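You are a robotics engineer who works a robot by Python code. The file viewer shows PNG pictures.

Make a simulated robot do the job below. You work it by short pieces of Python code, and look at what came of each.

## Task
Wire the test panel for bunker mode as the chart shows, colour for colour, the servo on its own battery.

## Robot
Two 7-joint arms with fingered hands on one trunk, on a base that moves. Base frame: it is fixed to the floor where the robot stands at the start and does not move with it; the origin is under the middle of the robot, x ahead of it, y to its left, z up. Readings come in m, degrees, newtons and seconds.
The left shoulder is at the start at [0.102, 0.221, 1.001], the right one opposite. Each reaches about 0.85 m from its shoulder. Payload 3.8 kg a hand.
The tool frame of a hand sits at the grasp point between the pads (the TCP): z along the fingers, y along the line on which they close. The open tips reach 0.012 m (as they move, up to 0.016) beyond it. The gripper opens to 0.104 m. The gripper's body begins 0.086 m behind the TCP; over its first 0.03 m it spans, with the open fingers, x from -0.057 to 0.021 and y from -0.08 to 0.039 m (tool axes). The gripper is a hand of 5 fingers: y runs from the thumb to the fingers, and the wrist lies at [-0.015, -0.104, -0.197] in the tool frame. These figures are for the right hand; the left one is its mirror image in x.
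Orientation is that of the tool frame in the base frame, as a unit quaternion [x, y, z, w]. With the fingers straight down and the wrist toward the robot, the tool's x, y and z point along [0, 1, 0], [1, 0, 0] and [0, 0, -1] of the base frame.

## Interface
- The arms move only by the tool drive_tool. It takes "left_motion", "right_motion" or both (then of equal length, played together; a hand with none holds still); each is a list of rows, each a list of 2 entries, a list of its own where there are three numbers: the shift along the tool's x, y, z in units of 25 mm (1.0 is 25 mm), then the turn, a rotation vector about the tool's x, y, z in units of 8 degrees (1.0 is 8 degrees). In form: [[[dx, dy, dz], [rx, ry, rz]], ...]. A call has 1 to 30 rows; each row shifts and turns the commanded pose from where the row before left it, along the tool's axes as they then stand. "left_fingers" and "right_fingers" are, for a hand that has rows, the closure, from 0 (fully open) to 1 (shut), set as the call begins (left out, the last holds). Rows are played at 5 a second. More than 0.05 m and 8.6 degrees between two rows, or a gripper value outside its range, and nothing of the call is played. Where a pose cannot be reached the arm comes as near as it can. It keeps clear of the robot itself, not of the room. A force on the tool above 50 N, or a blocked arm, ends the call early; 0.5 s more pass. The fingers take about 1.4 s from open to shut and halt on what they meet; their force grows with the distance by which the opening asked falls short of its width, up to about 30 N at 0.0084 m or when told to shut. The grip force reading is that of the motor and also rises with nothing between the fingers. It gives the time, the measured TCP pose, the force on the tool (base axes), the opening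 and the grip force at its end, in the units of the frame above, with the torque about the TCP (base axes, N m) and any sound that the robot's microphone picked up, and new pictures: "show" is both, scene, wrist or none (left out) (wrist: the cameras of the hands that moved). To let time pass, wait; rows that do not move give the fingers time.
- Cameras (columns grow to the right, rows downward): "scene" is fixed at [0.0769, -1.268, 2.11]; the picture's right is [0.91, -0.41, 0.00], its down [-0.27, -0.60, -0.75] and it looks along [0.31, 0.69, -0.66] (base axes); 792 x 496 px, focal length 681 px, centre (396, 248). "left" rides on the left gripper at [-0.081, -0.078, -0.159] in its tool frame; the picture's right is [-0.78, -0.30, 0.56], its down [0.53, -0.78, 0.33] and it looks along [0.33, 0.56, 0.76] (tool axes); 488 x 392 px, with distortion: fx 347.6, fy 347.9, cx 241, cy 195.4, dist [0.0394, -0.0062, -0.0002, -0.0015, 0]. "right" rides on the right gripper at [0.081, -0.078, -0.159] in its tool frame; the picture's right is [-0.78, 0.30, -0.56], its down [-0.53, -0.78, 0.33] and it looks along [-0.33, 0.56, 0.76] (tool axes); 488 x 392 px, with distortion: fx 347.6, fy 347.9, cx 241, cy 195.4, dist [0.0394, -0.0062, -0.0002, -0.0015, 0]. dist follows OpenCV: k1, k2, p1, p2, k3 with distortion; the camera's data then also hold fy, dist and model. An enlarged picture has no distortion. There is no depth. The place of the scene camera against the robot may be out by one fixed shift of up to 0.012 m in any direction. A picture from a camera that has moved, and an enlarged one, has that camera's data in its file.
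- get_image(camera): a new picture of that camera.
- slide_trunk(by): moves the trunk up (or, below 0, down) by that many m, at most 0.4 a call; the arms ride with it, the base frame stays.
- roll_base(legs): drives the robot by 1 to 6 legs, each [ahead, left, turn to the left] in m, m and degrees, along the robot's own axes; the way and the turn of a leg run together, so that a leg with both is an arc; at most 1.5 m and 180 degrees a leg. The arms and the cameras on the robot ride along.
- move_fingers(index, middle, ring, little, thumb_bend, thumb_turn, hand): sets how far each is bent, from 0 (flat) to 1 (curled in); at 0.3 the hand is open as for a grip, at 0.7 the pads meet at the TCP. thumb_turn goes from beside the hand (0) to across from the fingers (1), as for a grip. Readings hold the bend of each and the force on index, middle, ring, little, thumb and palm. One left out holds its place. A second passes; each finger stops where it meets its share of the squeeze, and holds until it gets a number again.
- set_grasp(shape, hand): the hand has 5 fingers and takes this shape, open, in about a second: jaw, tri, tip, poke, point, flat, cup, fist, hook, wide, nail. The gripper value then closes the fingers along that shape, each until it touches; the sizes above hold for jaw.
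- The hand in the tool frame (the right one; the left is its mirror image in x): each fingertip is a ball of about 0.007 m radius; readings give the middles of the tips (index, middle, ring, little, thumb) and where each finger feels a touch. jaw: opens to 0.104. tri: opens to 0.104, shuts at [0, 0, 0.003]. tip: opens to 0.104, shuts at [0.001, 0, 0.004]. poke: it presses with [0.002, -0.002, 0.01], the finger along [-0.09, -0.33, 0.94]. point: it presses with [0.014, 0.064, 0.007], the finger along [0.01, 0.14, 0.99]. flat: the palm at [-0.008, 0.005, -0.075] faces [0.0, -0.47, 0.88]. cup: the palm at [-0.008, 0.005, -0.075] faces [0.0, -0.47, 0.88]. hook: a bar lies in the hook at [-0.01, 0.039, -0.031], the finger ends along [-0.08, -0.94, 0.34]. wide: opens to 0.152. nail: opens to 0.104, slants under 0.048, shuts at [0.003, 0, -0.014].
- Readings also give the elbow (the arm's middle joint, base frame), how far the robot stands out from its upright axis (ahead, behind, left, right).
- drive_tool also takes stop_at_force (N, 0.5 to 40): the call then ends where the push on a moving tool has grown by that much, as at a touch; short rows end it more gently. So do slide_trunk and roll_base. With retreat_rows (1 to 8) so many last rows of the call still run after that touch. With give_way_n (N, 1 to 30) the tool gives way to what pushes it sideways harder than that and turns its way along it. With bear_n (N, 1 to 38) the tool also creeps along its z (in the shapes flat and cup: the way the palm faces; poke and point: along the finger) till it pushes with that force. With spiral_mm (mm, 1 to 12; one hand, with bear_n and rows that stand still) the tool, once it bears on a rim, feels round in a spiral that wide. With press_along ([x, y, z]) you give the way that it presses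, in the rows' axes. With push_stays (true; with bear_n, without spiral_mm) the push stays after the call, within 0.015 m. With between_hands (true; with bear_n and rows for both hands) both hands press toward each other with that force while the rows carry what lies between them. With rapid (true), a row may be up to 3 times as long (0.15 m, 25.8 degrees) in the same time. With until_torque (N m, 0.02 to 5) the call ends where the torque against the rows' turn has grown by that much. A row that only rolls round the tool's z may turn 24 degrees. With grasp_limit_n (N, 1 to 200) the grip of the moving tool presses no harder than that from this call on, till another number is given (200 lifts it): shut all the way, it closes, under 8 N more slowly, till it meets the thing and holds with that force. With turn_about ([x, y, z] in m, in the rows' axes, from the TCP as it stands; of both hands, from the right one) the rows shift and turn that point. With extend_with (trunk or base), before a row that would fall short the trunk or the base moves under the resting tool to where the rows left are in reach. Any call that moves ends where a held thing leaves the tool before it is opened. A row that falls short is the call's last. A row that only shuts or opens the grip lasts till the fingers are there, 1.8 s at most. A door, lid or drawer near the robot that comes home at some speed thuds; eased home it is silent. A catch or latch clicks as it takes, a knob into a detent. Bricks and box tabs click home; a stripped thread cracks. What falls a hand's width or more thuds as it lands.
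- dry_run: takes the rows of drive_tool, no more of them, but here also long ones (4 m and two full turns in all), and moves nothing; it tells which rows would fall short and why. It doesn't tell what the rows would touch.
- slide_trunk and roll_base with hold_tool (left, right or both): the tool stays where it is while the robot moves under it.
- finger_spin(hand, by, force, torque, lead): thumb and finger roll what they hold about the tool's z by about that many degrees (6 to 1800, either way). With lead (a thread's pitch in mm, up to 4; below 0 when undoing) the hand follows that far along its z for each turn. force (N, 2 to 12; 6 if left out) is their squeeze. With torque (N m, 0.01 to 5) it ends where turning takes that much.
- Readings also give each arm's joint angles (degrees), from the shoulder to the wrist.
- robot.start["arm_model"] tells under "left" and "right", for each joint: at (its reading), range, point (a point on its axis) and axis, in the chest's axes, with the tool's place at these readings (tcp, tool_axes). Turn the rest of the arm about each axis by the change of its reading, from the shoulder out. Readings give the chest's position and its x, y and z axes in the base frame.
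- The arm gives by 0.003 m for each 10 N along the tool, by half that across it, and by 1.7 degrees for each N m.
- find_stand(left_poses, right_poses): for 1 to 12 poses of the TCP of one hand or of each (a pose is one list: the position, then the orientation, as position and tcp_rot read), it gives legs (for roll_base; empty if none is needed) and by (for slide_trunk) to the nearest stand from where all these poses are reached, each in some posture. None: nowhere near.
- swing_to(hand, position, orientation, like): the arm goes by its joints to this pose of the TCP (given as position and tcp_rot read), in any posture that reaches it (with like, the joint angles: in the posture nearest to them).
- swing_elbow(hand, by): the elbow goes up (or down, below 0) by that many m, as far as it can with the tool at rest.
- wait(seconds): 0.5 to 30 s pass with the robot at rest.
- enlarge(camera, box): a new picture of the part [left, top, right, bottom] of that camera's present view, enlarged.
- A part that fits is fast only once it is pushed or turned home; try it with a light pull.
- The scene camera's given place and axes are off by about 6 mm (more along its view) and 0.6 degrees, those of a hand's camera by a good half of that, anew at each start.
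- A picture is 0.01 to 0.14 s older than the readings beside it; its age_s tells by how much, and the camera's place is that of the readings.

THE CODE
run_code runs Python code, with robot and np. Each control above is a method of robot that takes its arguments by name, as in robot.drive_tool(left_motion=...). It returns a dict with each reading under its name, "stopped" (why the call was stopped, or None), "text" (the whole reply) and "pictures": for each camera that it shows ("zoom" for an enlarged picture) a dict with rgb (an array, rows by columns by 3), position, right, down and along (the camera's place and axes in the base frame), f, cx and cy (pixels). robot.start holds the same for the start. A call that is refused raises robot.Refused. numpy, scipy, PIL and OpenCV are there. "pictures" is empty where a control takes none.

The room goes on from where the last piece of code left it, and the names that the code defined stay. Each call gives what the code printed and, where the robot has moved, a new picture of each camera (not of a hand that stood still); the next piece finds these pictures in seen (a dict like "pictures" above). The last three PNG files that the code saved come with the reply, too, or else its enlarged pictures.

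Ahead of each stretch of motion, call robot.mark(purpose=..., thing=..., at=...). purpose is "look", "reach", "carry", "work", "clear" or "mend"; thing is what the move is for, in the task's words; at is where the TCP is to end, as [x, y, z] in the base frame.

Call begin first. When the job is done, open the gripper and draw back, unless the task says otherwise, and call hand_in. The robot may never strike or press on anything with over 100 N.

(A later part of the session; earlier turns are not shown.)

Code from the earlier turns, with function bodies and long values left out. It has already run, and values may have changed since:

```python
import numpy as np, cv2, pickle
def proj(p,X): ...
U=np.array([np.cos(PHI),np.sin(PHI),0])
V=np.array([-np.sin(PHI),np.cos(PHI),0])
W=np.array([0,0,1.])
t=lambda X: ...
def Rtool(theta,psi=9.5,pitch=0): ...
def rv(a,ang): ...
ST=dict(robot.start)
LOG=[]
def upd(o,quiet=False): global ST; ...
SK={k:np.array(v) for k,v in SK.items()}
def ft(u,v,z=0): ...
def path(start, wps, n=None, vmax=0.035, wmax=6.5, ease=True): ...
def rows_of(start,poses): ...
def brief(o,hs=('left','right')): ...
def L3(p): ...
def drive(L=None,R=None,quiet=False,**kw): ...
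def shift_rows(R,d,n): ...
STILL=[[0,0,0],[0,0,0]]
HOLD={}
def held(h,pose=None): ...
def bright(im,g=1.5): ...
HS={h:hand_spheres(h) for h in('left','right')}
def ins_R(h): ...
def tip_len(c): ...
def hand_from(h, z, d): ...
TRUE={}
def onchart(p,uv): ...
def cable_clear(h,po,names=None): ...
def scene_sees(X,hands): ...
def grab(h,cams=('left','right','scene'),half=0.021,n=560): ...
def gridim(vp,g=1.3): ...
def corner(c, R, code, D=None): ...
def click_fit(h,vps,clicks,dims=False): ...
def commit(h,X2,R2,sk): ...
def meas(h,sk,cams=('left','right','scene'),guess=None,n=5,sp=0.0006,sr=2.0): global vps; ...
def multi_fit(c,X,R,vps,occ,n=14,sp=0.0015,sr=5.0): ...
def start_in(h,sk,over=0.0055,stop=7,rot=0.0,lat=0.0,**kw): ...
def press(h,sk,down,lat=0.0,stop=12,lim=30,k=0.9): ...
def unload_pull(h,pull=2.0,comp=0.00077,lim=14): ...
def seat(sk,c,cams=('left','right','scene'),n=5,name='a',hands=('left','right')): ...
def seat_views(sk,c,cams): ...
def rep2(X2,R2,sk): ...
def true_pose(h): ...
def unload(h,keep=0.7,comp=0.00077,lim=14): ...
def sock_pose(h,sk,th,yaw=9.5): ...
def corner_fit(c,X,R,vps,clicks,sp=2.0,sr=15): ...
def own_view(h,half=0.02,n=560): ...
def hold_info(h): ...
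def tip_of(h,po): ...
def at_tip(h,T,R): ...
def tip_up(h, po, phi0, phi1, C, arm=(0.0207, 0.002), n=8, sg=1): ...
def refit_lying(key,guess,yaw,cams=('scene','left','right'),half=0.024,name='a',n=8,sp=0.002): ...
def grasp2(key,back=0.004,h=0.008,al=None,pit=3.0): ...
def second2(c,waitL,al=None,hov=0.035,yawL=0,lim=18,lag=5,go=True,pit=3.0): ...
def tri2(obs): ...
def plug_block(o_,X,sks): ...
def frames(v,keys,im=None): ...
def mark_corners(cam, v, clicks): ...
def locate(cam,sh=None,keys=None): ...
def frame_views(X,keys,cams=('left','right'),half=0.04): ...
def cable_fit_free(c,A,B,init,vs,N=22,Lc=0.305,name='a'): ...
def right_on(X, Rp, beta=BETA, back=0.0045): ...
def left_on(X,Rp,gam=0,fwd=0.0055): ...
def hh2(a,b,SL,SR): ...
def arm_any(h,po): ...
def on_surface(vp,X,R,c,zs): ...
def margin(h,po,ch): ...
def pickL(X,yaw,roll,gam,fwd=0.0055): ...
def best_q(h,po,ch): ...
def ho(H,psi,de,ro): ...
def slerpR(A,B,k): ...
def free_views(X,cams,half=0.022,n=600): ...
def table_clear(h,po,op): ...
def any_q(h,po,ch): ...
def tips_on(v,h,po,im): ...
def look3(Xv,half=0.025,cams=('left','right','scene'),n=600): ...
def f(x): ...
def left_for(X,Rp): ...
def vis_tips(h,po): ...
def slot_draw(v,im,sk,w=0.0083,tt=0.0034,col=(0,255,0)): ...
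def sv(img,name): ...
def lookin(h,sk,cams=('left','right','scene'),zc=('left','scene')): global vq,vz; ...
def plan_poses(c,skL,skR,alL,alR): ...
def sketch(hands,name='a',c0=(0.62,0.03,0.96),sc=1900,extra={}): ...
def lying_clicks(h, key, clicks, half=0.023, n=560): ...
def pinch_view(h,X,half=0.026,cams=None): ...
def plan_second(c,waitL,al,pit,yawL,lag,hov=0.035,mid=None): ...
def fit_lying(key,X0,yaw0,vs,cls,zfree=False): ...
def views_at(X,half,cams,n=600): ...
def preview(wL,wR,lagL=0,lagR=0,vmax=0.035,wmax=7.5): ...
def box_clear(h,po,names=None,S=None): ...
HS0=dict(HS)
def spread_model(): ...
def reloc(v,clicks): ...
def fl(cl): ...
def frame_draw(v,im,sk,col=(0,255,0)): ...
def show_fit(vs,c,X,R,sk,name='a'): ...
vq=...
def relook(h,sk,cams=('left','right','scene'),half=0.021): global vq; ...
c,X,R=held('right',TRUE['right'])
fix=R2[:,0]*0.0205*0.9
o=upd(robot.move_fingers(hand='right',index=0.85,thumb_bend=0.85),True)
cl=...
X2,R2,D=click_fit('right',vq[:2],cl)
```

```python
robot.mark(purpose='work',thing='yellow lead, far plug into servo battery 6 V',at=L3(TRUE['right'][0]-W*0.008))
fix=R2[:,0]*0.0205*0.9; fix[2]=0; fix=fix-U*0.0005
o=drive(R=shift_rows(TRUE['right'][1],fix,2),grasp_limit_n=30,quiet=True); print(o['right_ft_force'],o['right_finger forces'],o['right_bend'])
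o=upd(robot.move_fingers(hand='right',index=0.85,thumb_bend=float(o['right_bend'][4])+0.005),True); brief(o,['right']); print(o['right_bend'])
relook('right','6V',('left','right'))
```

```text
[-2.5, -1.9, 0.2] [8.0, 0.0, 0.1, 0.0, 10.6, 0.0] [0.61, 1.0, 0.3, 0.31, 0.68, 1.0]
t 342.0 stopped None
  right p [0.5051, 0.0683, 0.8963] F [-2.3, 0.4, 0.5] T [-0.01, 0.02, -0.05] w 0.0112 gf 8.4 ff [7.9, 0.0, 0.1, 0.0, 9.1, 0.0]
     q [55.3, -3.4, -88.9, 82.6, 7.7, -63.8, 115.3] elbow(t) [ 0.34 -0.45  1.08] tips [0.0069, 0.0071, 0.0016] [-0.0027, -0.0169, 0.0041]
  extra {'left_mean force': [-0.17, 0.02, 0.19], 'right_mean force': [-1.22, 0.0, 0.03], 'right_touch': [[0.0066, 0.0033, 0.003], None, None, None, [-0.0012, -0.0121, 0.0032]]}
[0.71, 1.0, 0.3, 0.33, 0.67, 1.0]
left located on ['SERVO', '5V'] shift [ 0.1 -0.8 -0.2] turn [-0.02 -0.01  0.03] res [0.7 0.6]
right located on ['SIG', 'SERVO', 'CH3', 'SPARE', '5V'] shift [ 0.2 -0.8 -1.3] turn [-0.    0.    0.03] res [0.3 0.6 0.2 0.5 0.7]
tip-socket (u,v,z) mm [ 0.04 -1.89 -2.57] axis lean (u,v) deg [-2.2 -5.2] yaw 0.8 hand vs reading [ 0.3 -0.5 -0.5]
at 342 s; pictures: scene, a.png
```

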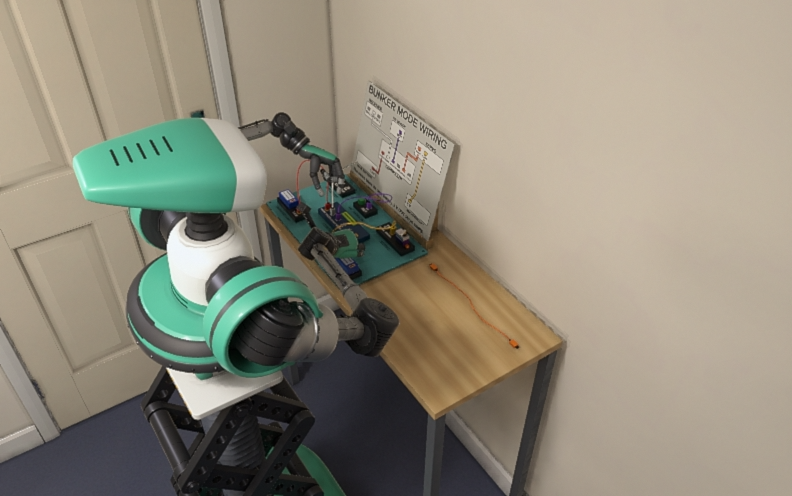

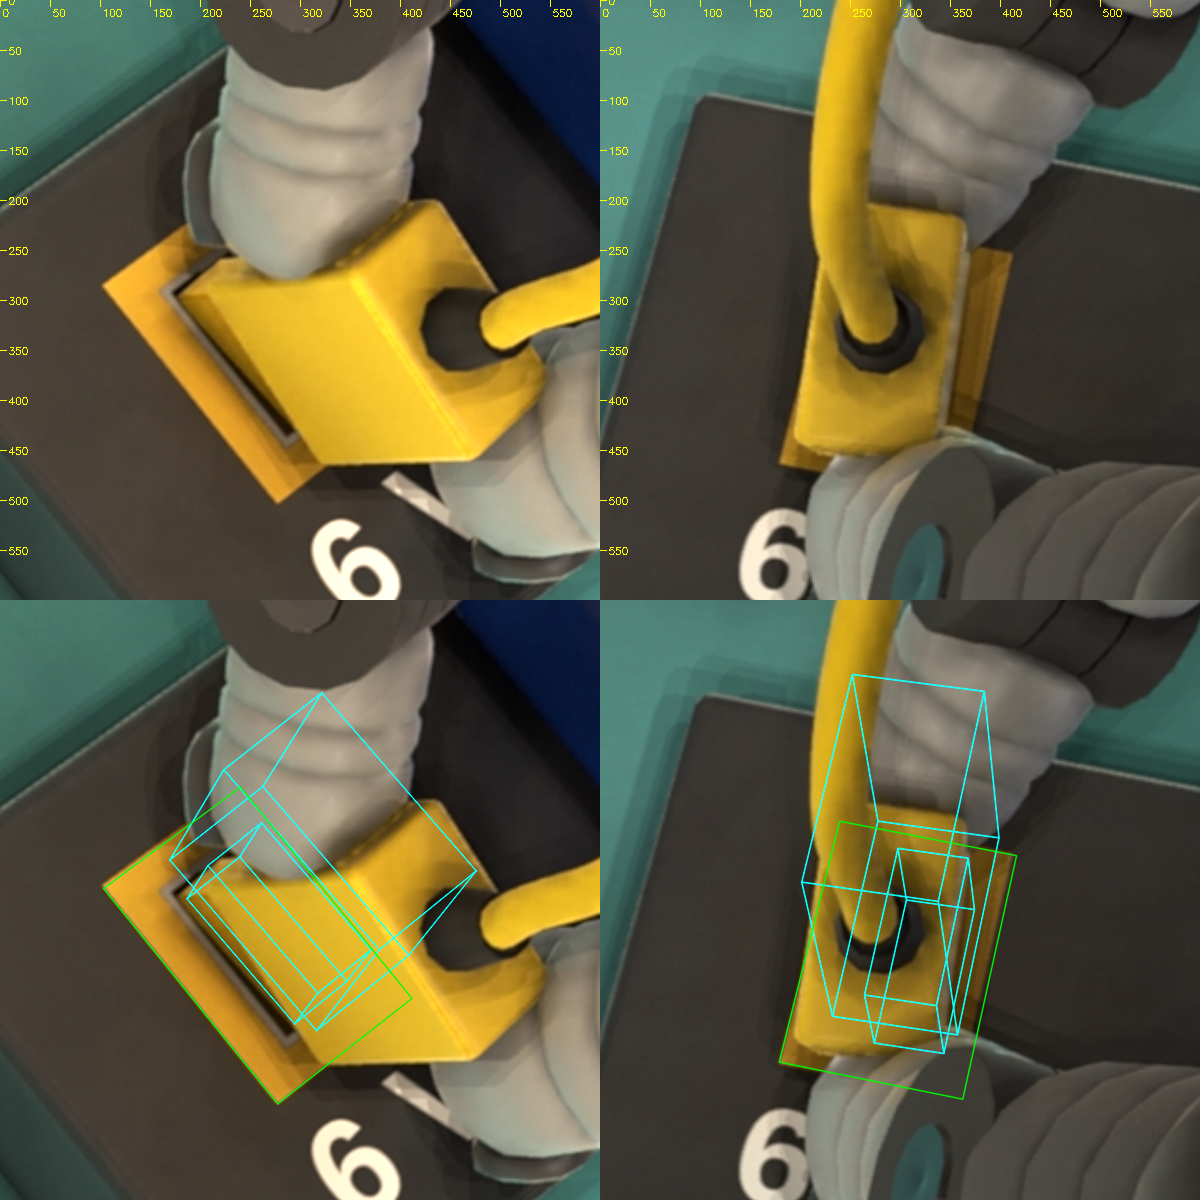

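```python
p_,R_=TRUE['right']; c,X,R=held('right',TRUE['right']); tip=X+R[:,0]*tip_len(c); Rr=rv(V,np.radians(-24))
Rg=Rr@R; Xg=tip-Rg[:,0]*tip_len(c); print(t(Rg[:,0]))
if t(Rg[:,0])[0]<0: Rg=Rr.T@R; Xg=tip-Rg[:,0]*tip_len(c)
HOLD['right'].update(p=R_.T@(Xg-p_),R=R_.T@Rg)
cl=fl([{'T++':(352,272),'T+-':(437,200),'T--':(546,375),'T-+':(475,459),'B++':(205,290),'B-+':(323,464)},{'T+-':(366,217),'T--':(337,455),'T-+':(195,445)}])
X2,R2,D=click_fit('right',vq[:2],cl); commit('right',X2,R2,'6V'); hold_info('right')
for i in (0,4): print('tip in plug',(HOLD['right']['R'].T@(np.array(ST['right_fingertips'][i])-HOLD['right']['p'])*1e3).round(1),'touch',(HOLD['right']['R'].T@(np.array(ST['right_touch'][i])-HOLD['right']['p'])*1e3).round(1))
for code in ('N++','N+-','N-+','N--','B-+','B--'): print(code,(t(X2+R2@corner('yellow',R2,code)-SK['6V'])*1e3).round(1))
show_fit(vq[:2],'yellow',X2,R2,'6V')
```

```text
[ 0.3699 -0.0901 -0.9247]
click rms mm 0.27 
tip-socket (u,v,z) mm [ 0.66  0.11 -1.49] axis lean (u,v) deg [19.6  1.8] yaw 4.2 hand vs reading [ 0.3 -0.5 -0.5]
right axis from tool z -30.1 deg, toward y 18.2; width skew x 18.4 z -10.0; pinch in plug (mm) [-0.7  4.2  4.3]
tip in plug [-3.1 14.3  1.2] touch [-3.  10.5 -0. ]
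tip in plug [ -4.1 -11.5   3.3] touch [-4.  -6.4  3.5]
N++ [6.1 3.2 0.6]
N+- [ 6.5 -2.   0.6]
N-+ [-5.2  2.3 -3.5]
N-- [-4.7 -2.9 -3.6]
B-+ [-9.8  3.6  3.5]
B-- [-9.1 -5.1  3.4]
at 342 s; pictures: a.png
```

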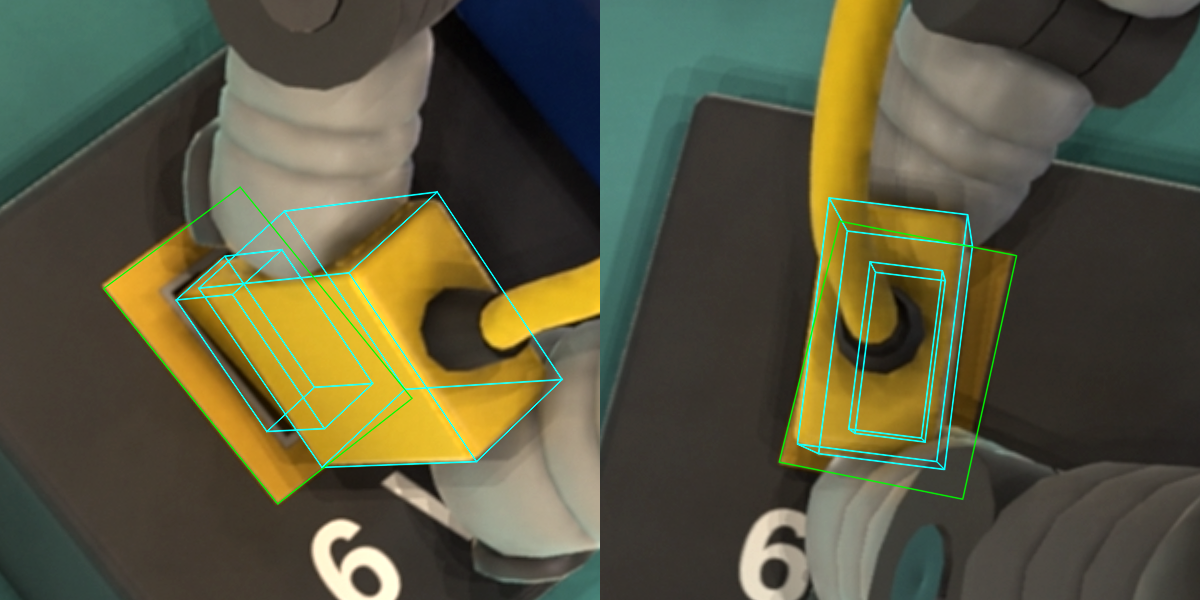

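```python
Rt=TRUE['right'][1]
robot.mark(purpose='mend',thing='yellow lead, far plug',at=L3(TRUE['right'][0]+W*0.015))
o=drive(R=shift_rows(Rt,-R2[:,0]*0.005,2)+shift_rows(Rt,W*0.011+U*0.0015,2),quiet=True); print(o['right_ft_force'],o['right_finger forces'],o['right_bend'],o['stopped'])
if o['right_finger forces'][0]>3:
    o=drive(R=[STILL]*5,right_fingers=1.0,grasp_limit_n=12); print(o['right_bend'])
    HOLD['right'].update(p=np.array([0.002,-0.0025,0.0075]),R=Rtool(-33).T@np.array([-W,U,np.cross(-W,U)]).T)
    relook('right','6V',('left','right'),half=0.03)
```

```text
[0.0, -1.1, 0.3] [12.6, 0.0, 0.0, 0.0, 12.6, 0.1] [0.67, 1.0, 0.3, 0.33, 0.7, 1.0] None
t 344.8 stopped None
  right p [0.5044, 0.0673, 0.9121] F [0.4, -0.2, -0.4] T [-0.01, -0.02, 0.03] w 0.0099 gf 5.1 ff [6.1, 0.1, 0.0, 0.1, 6.0, 0.0]
     q [56.1, -2.9, -87.8, 84.8, 8.7, -65.7, 114.2] elbow(t) [ 0.35 -0.46  1.08] tips [0.0011, 0.0154, 0.0043] [-0.0061, -0.0114, 0.0027]
  extra {'left_mean force': [-0.05, 0.04, 0.04], 'right_mean force': [0.25, 0.07, -0.02], 'right_touch': [[0.0007, 0.0106, 0.004], None, None, None, [-0.0041, -0.0048, 0.0031]], "right joints allow a turn about the tool's z of": [40.0, -160.0]}
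[0.63, 1.0, 0.99, 0.99, 0.68, 1.0]
left located on ['SERVO', '5V'] shift [ 0.1 -0.8 -0.2] turn [-0.02 -0.02  0.02] res [0.6 0.6]
right located on ['SIG', 'SERVO', 'CH3', 'SPARE', '5V'] shift [-0.3  0.1 -0. ] turn [-0.03  0.07 -0.06] res [0.3 0.4 0.3 0.4 0.6]
tip-socket (u,v,z) mm [-2.18 -1.41 12.31] axis lean (u,v) deg [1.4 0.9] yaw -5.7 hand vs reading [0.2 0.2 0.1]
at 345 s; pictures: scene, right, a.png
```

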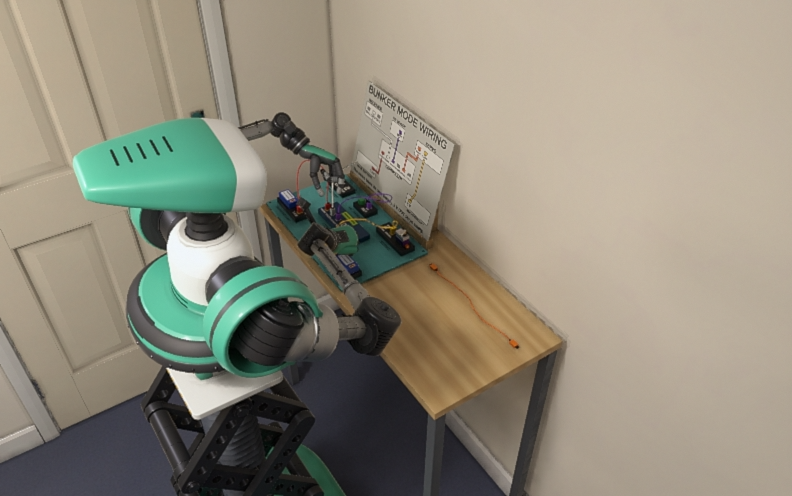

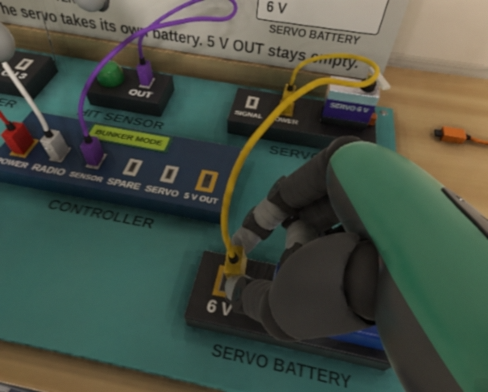

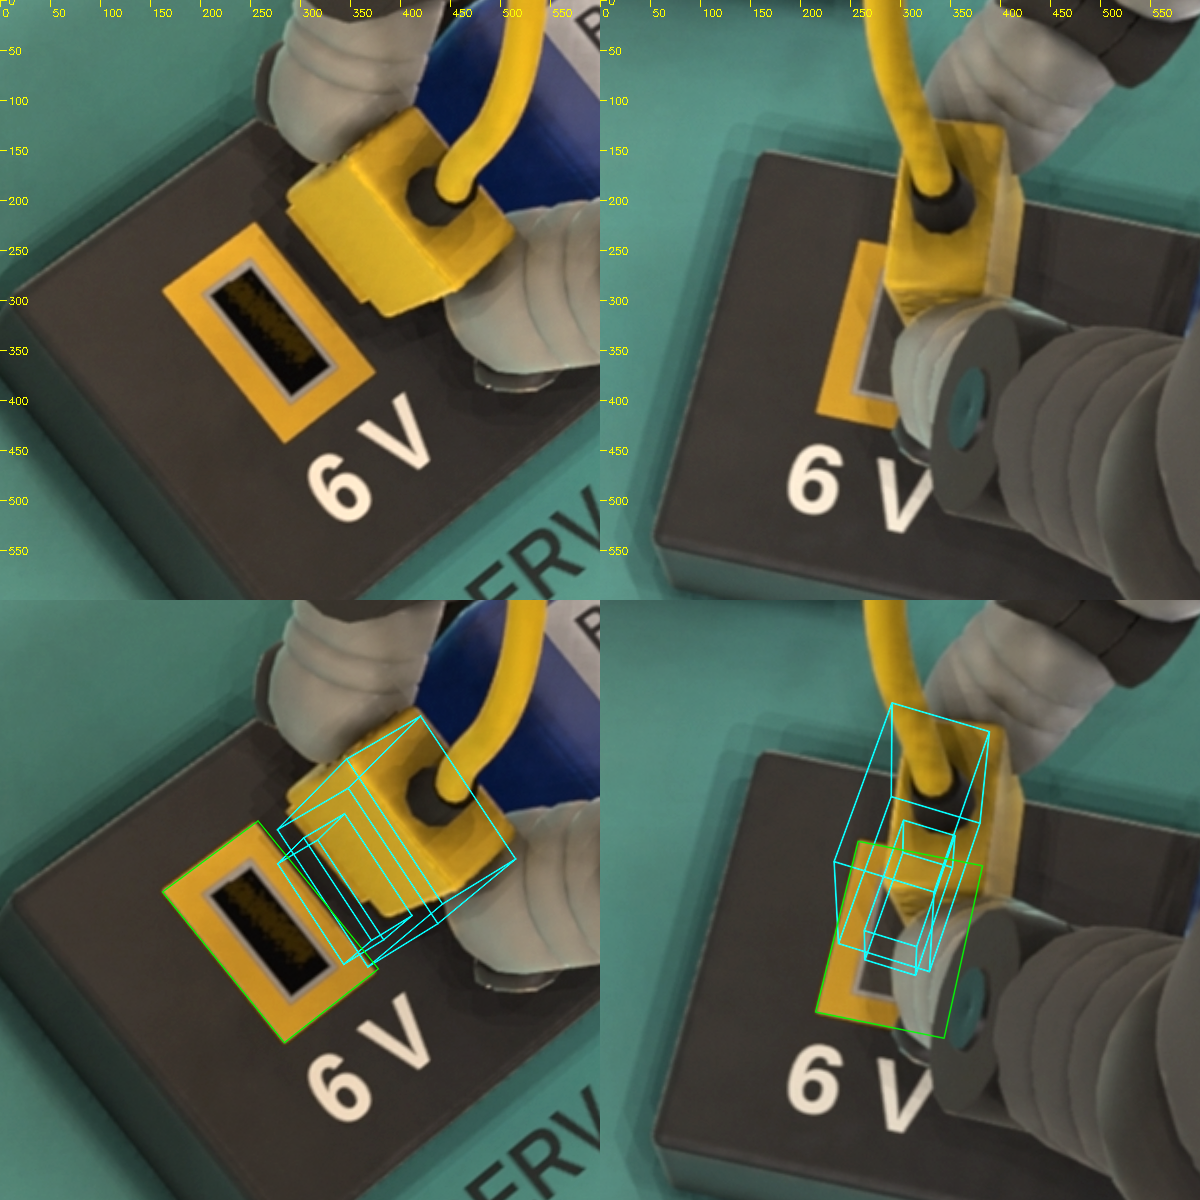

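```python
Xv=SK['6V']+ft(0,-0.004,0.026)
vq=look3(Xv,0.019,cams=('left','right'),n=700)
sv(np.hstack([gridim(v,1.1) for v in vq]),'a')
```

```text
left located on ['SERVO', '5V'] shift [ 0.1 -0.8 -0.2] turn [-0.02 -0.02  0.02] res [0.6 0.5]
right located on ['SIG', 'SERVO', 'CH3', 'SPARE', '5V'] shift [-0.3  0.1 -0. ] turn [-0.03  0.07 -0.06] res [0.2 0.4 0.4 0.4 0.6]
at 345 s; pictures: a.png
```

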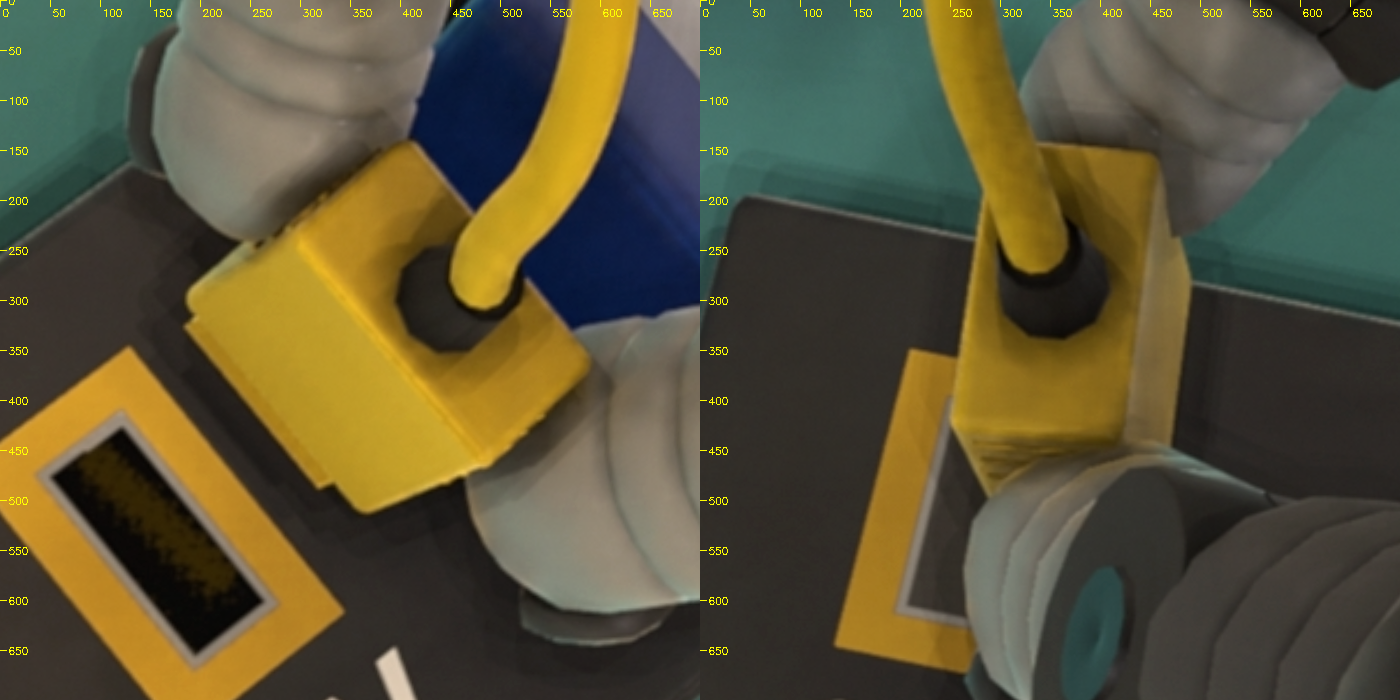

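```python
cl=fl([{'T++':(296,232),'T+-':(411,139),'T--':(595,362),'T-+':(487,466),'B++':(184,295),'B-+':(364,517),'N++':(183,326),'N-+':(319,490)},{'T+-':(458,153),'T--':(422,442),'T-+':(250,421),'B+-':(492,278)}])
X2,R2,D=click_fit('right',vq[:2],cl); commit('right',X2,R2,'6V'); hold_info('right')
for i in (0,4): print('tip in plug',(HOLD['right']['R'].T@(np.array(ST['right_fingertips'][i])-HOLD['right']['p'])*1e3).round(1),'touch',(HOLD['right']['R'].T@(np.array(ST['right_touch'][i])-HOLD['right']['p'])*1e3).round(1))
show_fit(vq[:2],'yellow',X2,R2,'6V')
for l in LOG[-45:]: print(l['clock'],l['left_finger_force'],l['right_finger_force'],l['right_fingertips'][0],l['right_fingertips'][4])
```

```text
click rms mm 0.13 
tip-socket (u,v,z) mm [ 2.13 -7.59 10.25] axis lean (u,v) deg [ 8.2 -6.4] yaw 3.9 hand vs reading [0.2 0.2 0.1]
right axis from tool z -39.7 deg, toward y 7.5; width skew x 11.5 z -0.0; pinch in plug (mm) [-4.6 -0.5  0.6]
tip in plug [-2.6 15.8  1.8] touch [-3.2 11.   1.6]
tip in plug [ -2.8 -11.9   4.1] touch [-2.9 -5.1  3.4]
249.1 0.1 10.2 [0.0012, 0.0101, 0.0042] [0.0002, -0.0123, 0.0029]
253.4 0.0 20.2 [0.0012, 0.0101, 0.0042] [0.0011, -0.0105, 0.0025]
254.3 0.0 20.1 [0.0012, 0.0101, 0.0042] [-0.0005, -0.0111, 0.0025]
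256.8 0.0 20.2 [0.0012, 0.0101, 0.0042] [0.0002, -0.0119, 0.0021]
259.3 0.0 20.3 [0.0012, 0.0101, 0.0042] [0.0002, -0.0107, 0.003]
260.0 0.1 20.3 [0.0012, 0.0101, 0.0042] [0.0002, -0.0107, 0.003]
261.5 0.0 19.6 [0.0012, 0.0101, 0.0042] [-0.0013, -0.0107, 0.0025]
263.4 0.1 20.2 [0.0021, 0.0097, 0.0043] [-0.0013, -0.0107, 0.0025]
264.4 0.1 20.0 [0.0021, 0.0097, 0.0043] [-0.0013, -0.0111, 0.0021]
266.2 0.1 20.0 [0.0021, 0.0097, 0.0043] [0.0003, -0.0104, 0.002]
268.8 0.1 24.0 [0.0009, 0.01, 0.0046] [-0.0008, -0.0114, 0.0028]
272.5 0.1 0.1 [-0.0008, 0.0202, 0.0045] [0.0001, -0.0219, 0.0032]
277.1 0.0 0.1 [-0.0004, 0.0222, 0.0035] [-0.0002, -0.0237, 0.0024]
279.7 0.0 0.1 [-0.0004, 0.0222, 0.0035] [-0.0002, -0.0237, 0.0024]
282.1 0.0 0.0 [-0.0004, 0.0222, 0.0035] [-0.0002, -0.0237, 0.0024]
284.9 0.1 0.0 [-0.0004, 0.0222, 0.0035] [-0.0002, -0.0237, 0.0024]
286.7 9.3 0.2 [-0.0004, 0.0222, 0.0035] [-0.0002, -0.0237, 0.0024]
291.0 6.8 0.0 [-0.0004, 0.0222, 0.0035] [-0.0002, -0.0237, 0.0024]
293.4 6.7 0.0 [-0.0004, 0.0222, 0.0035] [-0.0016, -0.023, 0.0031]
296.0 5.4 12.3 [0.0011, 0.0116, 0.004] [-0.0004, -0.0144, 0.0032]
297.3 5.2 12.0 [0.0011, 0.012, 0.0038] [-0.0004, -0.0144, 0.0032]
301.2 5.7 9.8 [0.0016, 0.012, 0.0051] [-0.0006, -0.0143, 0.0021]
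302.5 6.0 10.0 [0.0016, 0.012, 0.0051] [-0.0006, -0.0143, 0.0021]
303.7 5.5 9.6 [0.0016, 0.012, 0.0051] [-0.0006, -0.0143, 0.0021]
304.9 5.6 10.4 [0.0016, 0.012, 0.0051] [-0.0006, -0.0143, 0.0021]
306.0 5.4 9.8 [0.0016, 0.012, 0.0051] [0.0001, -0.0137, 0.0021]
307.2 5.3 10.4 [0.0016, 0.012, 0.0051] [0.0001, -0.0137, 0.0021]
308.3 5.2 10.3 [0.0015, 0.0117, 0.0053] [0.0, -0.0127, 0.0017]
309.3 5.2 9.5 [0.0015, 0.0117, 0.0053] [0.0, -0.0127, 0.0017]
314.3 5.5 10.2 [0.0015, 0.0117, 0.0053] [0.0, -0.0127, 0.0017]
315.2 5.3 9.3 [0.0015, 0.0117, 0.0053] [0.0, -0.0127, 0.0017]
317.9 11.7 10.1 [0.0015, 0.0117, 0.0053] [0.0, -0.0127, 0.0017]
322.1 23.2 9.5 [0.0015, 0.0117, 0.0053] [0.0, -0.0127, 0.0017]
323.4 14.0 9.7 [0.0015, 0.0117, 0.0053] [0.0, -0.0127, 0.0017]
325.4 0.1 9.6 [0.0015, 0.0117, 0.0053] [0.0, -0.0127, 0.0017]
330.7 0.0 10.1 [0.0015, 0.0117, 0.0053] [0.0, -0.0127, 0.0017]
334.1 0.0 9.7 [0.0015, 0.0117, 0.0053] [0.0, -0.0127, 0.0017]
335.4 0.0 9.7 [0.0015, 0.0117, 0.0053] [0.0, -0.0127, 0.0017]
338.2 0.1 9.7 [0.0015, 0.0117, 0.0053] [0.0, -0.0127, 0.0017]
338.9 0.0 10.9 [0.0015, 0.0117, 0.0053] [0.0, -0.0127, 0.0017]
339.9 0.0 10.4 [0.0052, 0.0161, 0.0049] [0.0015, -0.0109, 0.0025]
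340.7 0.1 9.2 [0.0067, 0.0159, 0.0057] [0.0007, -0.0091, 0.0026]
342.0 0.1 8.4 [0.0069, 0.0071, 0.0016] [-0.0027, -0.0169, 0.0041]
343.3 0.1 13.1 [0.0074, 0.0111, 0.004] [-0.0077, -0.0091, 0.004]
344.8 0.1 5.1 [0.0011, 0.0154, 0.0043] [-0.0061, -0.0114, 0.0027]
at 345 s; pictures: a.png
```

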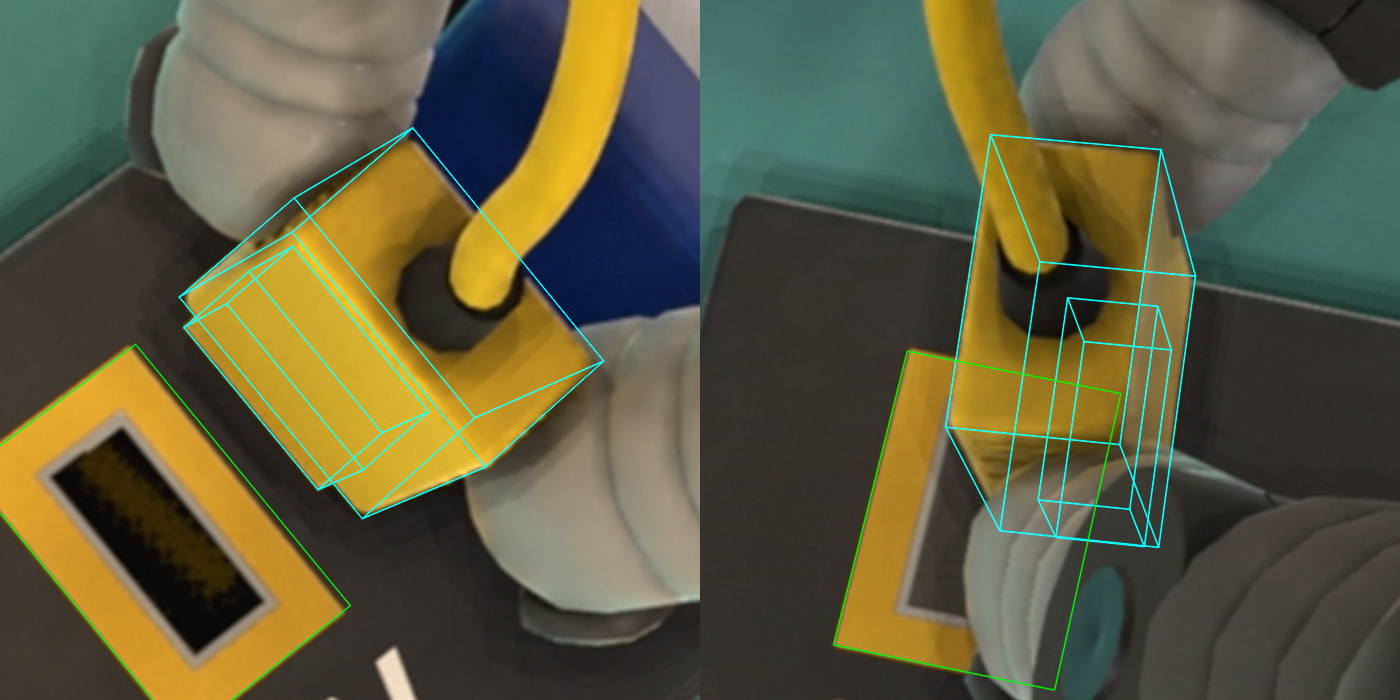

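```python
o=drive(R=[STILL]*3,right_fingers=1.0,grasp_limit_n=22); print(o['right_bend'])
vq=look3(Xv,0.019,cams=('left','right'),n=700)
sv(np.hstack([gridim(v,1.1) for v in vq]),'a')
```

```text
t 345.7 stopped None
  right p [0.5045, 0.0673, 0.9121] F [-0.1, 0.0, 0.6] T [0.02, -0.01, -0.02] w 0.0079 gf 9.5 ff [9.7, 0.1, 0.0, 0.0, 9.8, 0.0]
     q [56.1, -2.9, -87.8, 84.8, 8.7, -65.7, 114.2] elbow(t) [ 0.35 -0.46  1.08] tips [0.0021, 0.0116, 0.0038] [-0.0111, -0.0105, 0.0021]
  extra {'left_mean force': [0.03, 0.25, 0.07], 'right_mean force': [-0.14, -0.06, -0.07], 'right_touch': [[0.0006, 0.0081, 0.0033], None, None, None, [-0.0077, -0.005, 0.0023]], "right joints allow a turn about the tool's z of": [40.0, -160.0]}
[0.66, 1.0, 1.0, 1.0, 0.69, 1.0]
left located on ['SERVO', '5V'] shift [ 0.7 -0.6 -0.2] turn [-0.04  0.01  0.02] res [0.7 0.7]
right located on ['SIG', 'SERVO', 'CH3', 'SPARE', '5V'] shift [-0.3  0.  -0.1] turn [-0.04  0.07 -0.06] res [0.3 0.3 0.4 0.4 0.4]
at 346 s; pictures: scene, a.png
```

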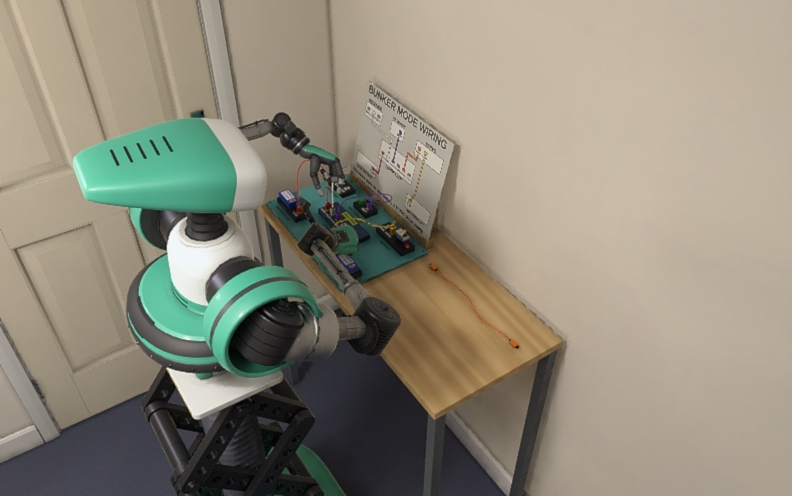

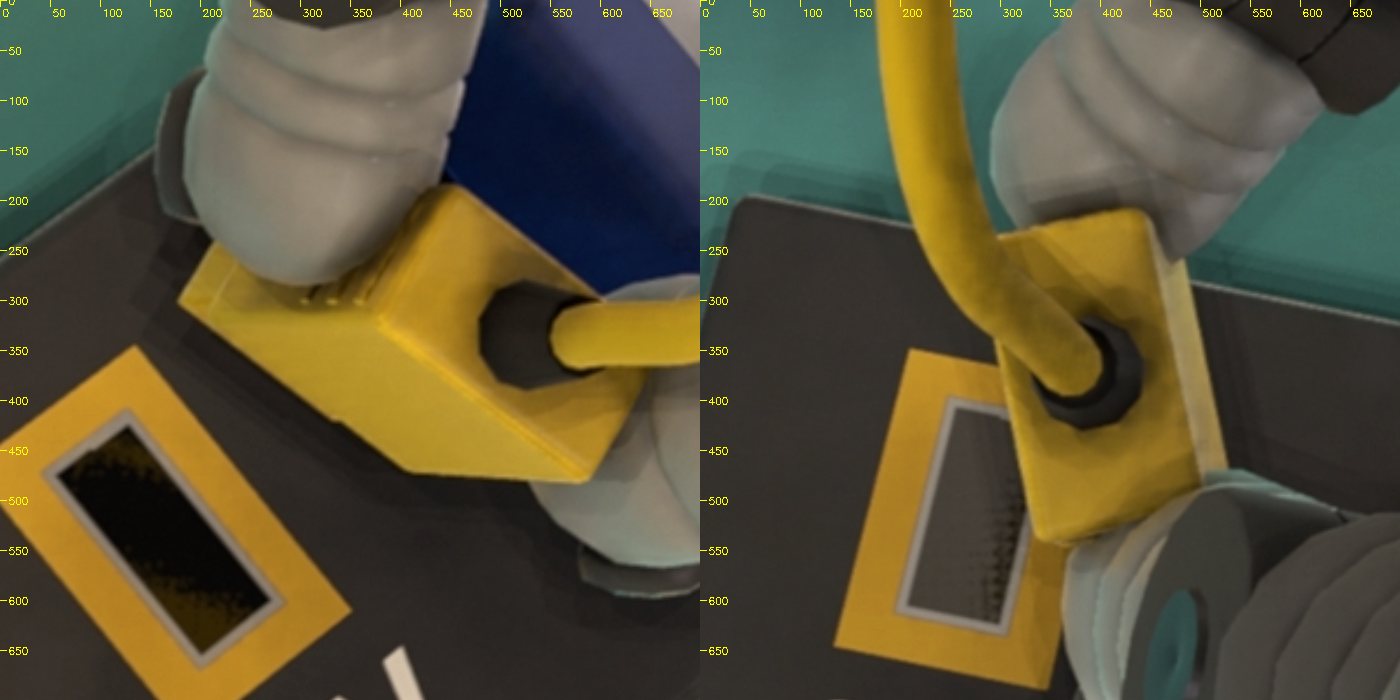

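```python
o=drive(R=[STILL]*5,grasp_limit_n=5); print(o['right_bend'])
vq=look3(Xv,0.019,cams=('left','right'),n=700)
sv(np.hstack([gridim(v,1.1) for v in vq]),'a')
```

```text
t 346.9 stopped None
  right p [0.5045, 0.0673, 0.9121] F [0.4, -0.1, 0.2] T [0.01, 0.0, -0.02] w 0.0093 gf 3.0 ff [3.8, 0.0, 0.0, 0.0, 3.8, 0.0]
     q [56.1, -2.9, -87.8, 84.8, 8.7, -65.7, 114.2] elbow(t) [ 0.35 -0.46  1.08] tips [0.0009, 0.0152, 0.0049] [-0.0034, -0.01, 0.0033]
  extra {'left_mean force': [-0.02, -0.01, -0.19], 'right_mean force': [-0.17, 0.16, -0.03], 'right_touch': [[-0.0002, 0.012, 0.0045], None, None, None, [-0.0027, -0.004, 0.0018]], "right joints allow a turn about the tool's z of": [40.0, -160.0]}
[0.62, 0.98, 0.99, 1.0, 0.68, 1.0]
left located on ['SERVO', '5V'] shift [ 0.7 -0.6 -0.2] turn [-0.04  0.01  0.02] res [0.7 0.7]
right located on ['SIG', 'SERVO', 'CH3', 'SPARE', '5V'] shift [-0.3  0.  -0. ] turn [-0.03  0.07 -0.05] res [0.3 0.4 0.4 0.4 0.7]
at 347 s; pictures: scene, a.png
```

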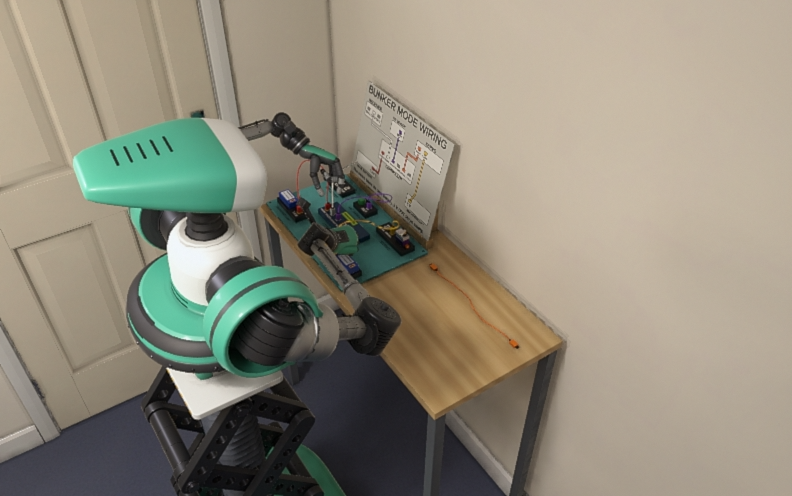

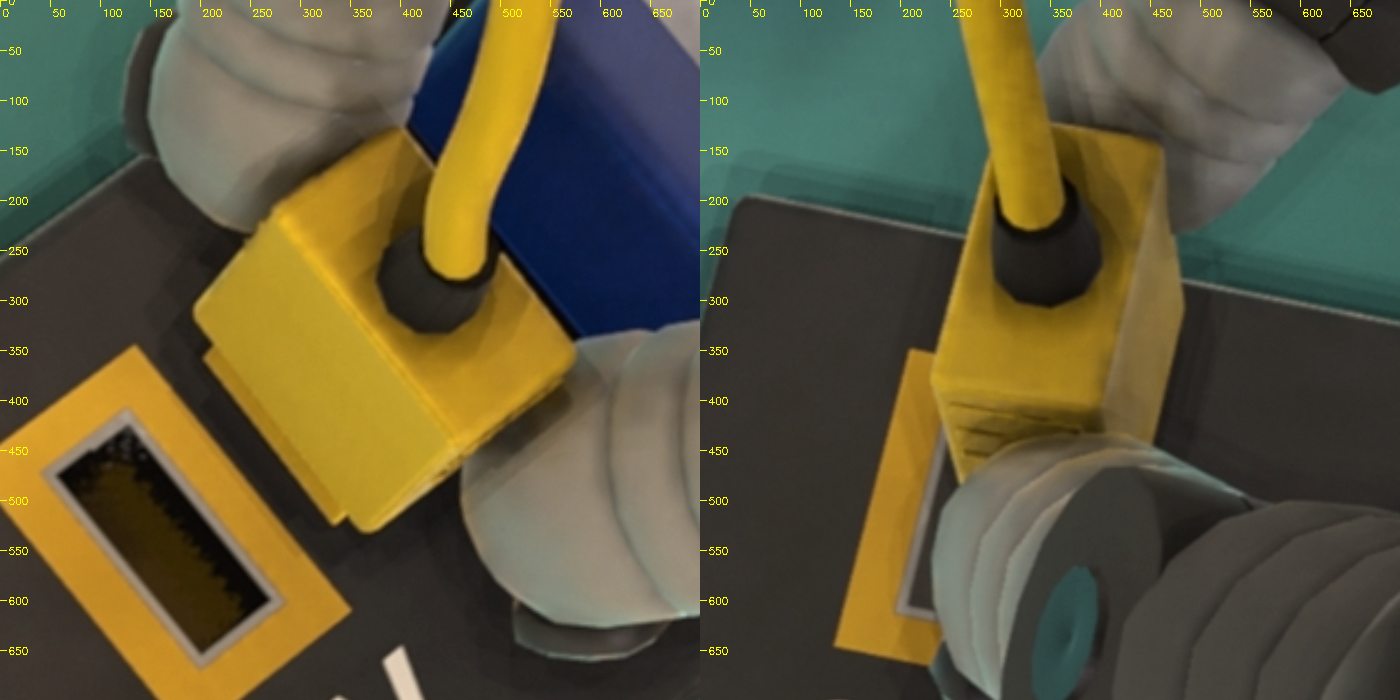

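```python
cl=fl([{'T++':(275,206),'T+-':(399,124),'T--':(580,352),'T-+':(457,446),'B++':(190,310),'B-+':(367,536),'N++':(201,357),'N-+':(333,527)},{'T+-':(463,143),'T--':(402,400),'T-+':(230,380),'B+-':(486,302)}])
TRUE['right']=hand_from('right',vq[1]['z'],vq[1]['d'])
X2,R2,D=click_fit('right',vq[:2],cl); commit('right',X2,R2,'6V'); hold_info('right')
for i in (0,4): print('tip in plug',(HOLD['right']['R'].T@(np.array(ST['right_fingertips'][i])-HOLD['right']['p'])*1e3).round(1),'touch',(HOLD['right']['R'].T@(np.array(ST['right_touch'][i])-HOLD['right']['p'])*1e3).round(1))
HS['right']=HS0['right']
p_,R_=TRUE['right']; Xc=p_+R_@np.array([-0.03,0.01,-0.04])
vv=look3(Xc,0.05,cams=('left','scene'),n=700); ims=[]
for v in vv:
    im=bright(v['rgb'],1.7); im2=im.copy()
    for x,r in zip(p_+HS['right'][0]@R_.T,HS['right'][1]):
        xt=R_.T@(x-p_)
        if xt[0]<-0.005 and xt[2]>-0.08:
            uv=proj(v,x)[0]; zc=(x-v['position'])@v['along']; cv2.circle(im2,(int(uv[0]),int(uv[1])),int(r*v['f']/zc),(0,255,255) if xt[0]<-0.033 else ((255,255,0) if xt[0]<-0.02 else (255,0,255)),1,cv2.LINE_AA)
    ims.append(np.vstack([im,im2]))
sv(np.hstack(ims),'a')
```

```text
click rms mm 0.16 
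tip-socket (u,v,z) mm [-0.15 -6.79 10.63] axis lean (u,v) deg [ 0.8 -6. ] yaw -1.1 hand vs reading [0.2 0.2 0.1]
right axis from tool z -40.0 deg, toward y 0.1; width skew x 3.6 z 2.9; pinch in plug (mm) [-3.8 -1.   1.2]
tip in plug [-3.4 15.3  1. ] touch [-3.  12.   1.8]
tip in plug [ -1.9 -10.2   3.3] touch [-3.5 -4.2  4.2]
left located on ['SERVO', '5V'] shift [ 0.7 -0.6 -0.2] turn [-0.04  0.01  0.02] res [0.7 0.7]
at 347 s; pictures: a.png
```

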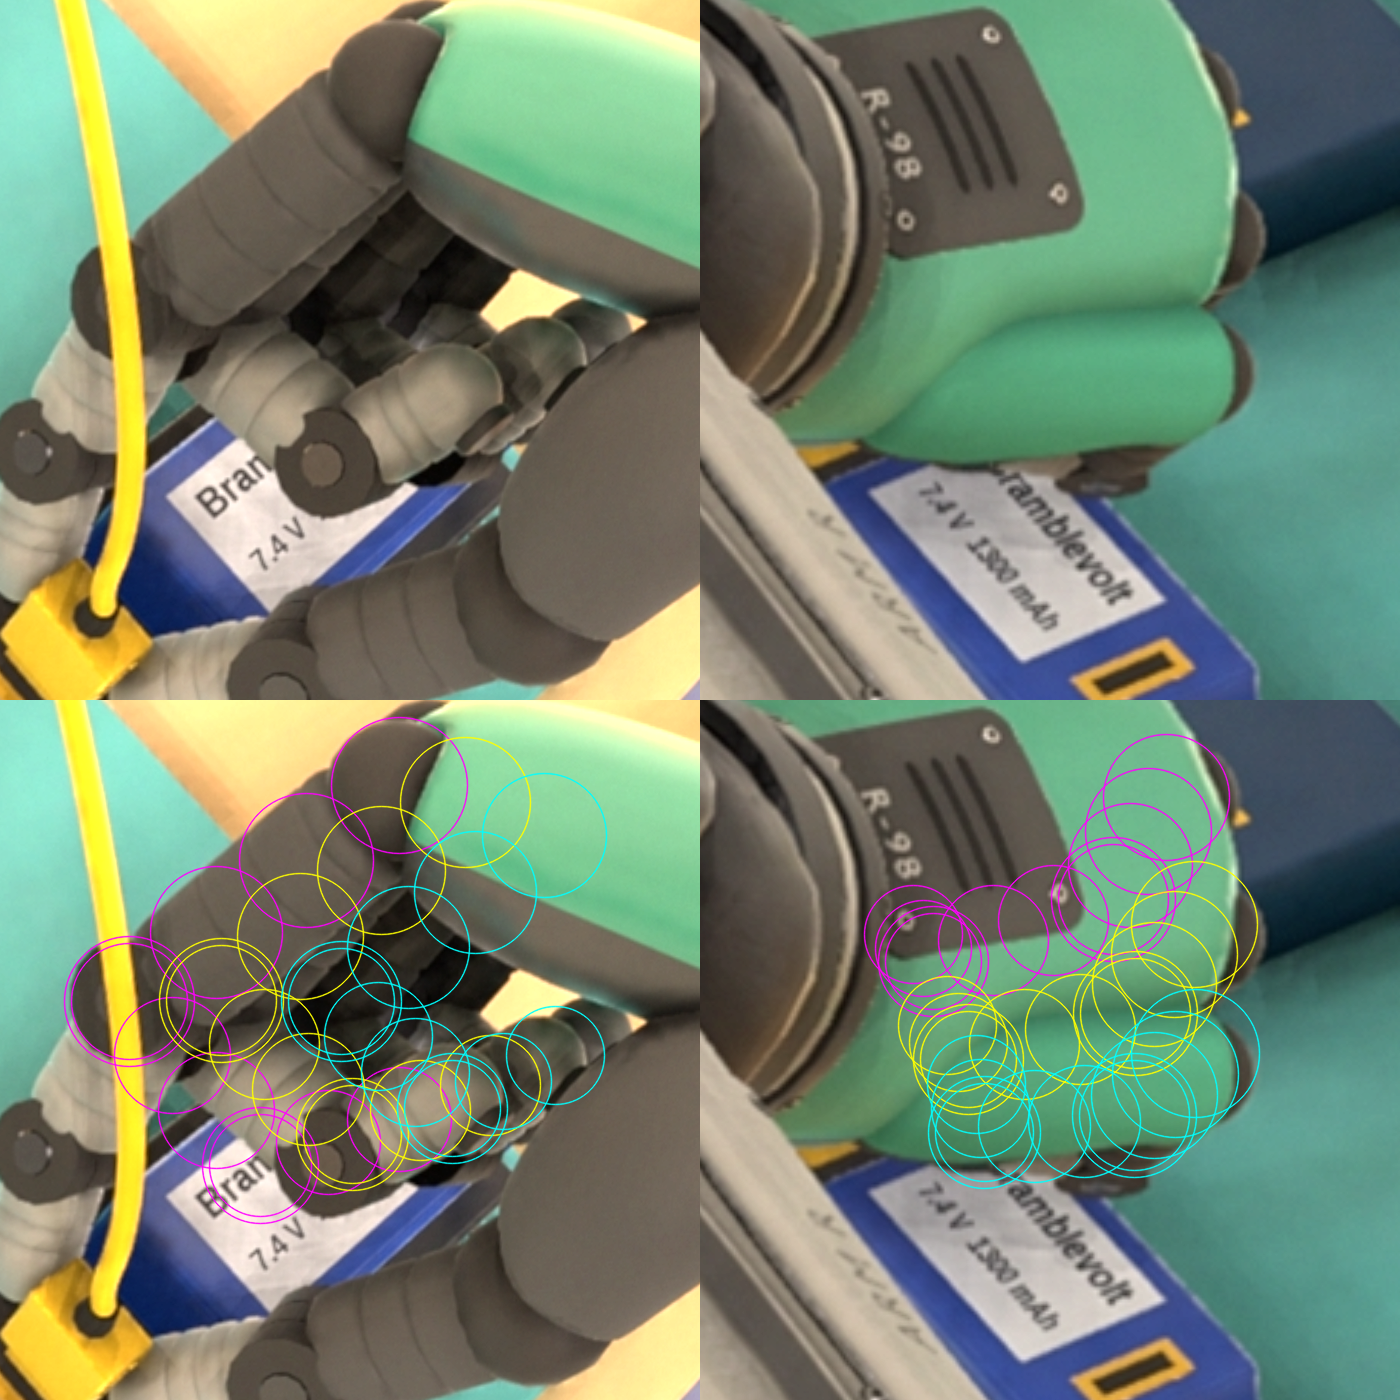

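```python
Rg=rv(U,np.radians(5.5))@ins_R('right'); ax=t(Rg@HOLD['right']['R'][:,0])
if ax[1]>0: Rg=rv(U,np.radians(-5.5))@ins_R('right')
print(np.degrees(t(Rg@HOLD['right']['R'][:,0])[:2]),'hand lean',np.degrees(np.arcsin(Rg[:,2]@V)))
g=at_tip('right',SK['6V']+W*0.0012,Rg); print(t(g[0]).round(4),box_clear('right',g,['batt']))
robot.mark(purpose='mend',thing='yellow lead, far plug to servo battery 6 V',at=L3(g[0]))
ps=path(TRUE['right'],[(g[0]+W*0.004,Rg),g],vmax=0.004)
o=drive(R=rows_of(TRUE['right'],ps),stop_at_force=3)
relook('right','6V',('left','right'))
```

```text
[-0.     -5.4916] hand lean 34.379589651412175
[ 0.5106 -0.0104  0.903 ] 0.005873388751346695
t 348.2 stopped None
  right p [0.5048, 0.074, 0.9032] F [-0.1, -0.1, -0.3] T [0.02, 0.03, 0.02] w 0.0079 gf 2.9 ff [3.8, 0.0, 0.0, 0.1, 3.8, 0.1]
     q [55.5, -3.7, -87.7, 82.3, 9.5, -62.8, 113.3] elbow(t) [ 0.35 -0.45  1.08] tips [0.0009, 0.0152, 0.0049] [-0.0034, -0.01, 0.0033]
  extra {'right_touch': [[0.0008, 0.01, 0.0032], None, None, None, [-0.0036, -0.0055, 0.0037]], "right joints allow a turn about the tool's z of": [40.0, -150.0]}
left located on ['SERVO', '5V'] shift [ 0.7 -0.7 -0.5] turn [-0.03  0.01  0.02] res [1. 1.]
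right located on ['SIG', 'SERVO', 'CH3', 'SPARE', '5V'] shift [ 0.5 -0.4 -0.1] turn [0.   0.11 0.04] res [0.5 0.4 0.3 0.2 0.7]
tip-socket (u,v,z) mm [-0.15  0.49  1.75] axis lean (u,v) deg [-0.  -5.4] yaw 0.0 hand vs reading [ 0.4  0.1 -0. ]
at 348 s; pictures: scene, right, a.png
```

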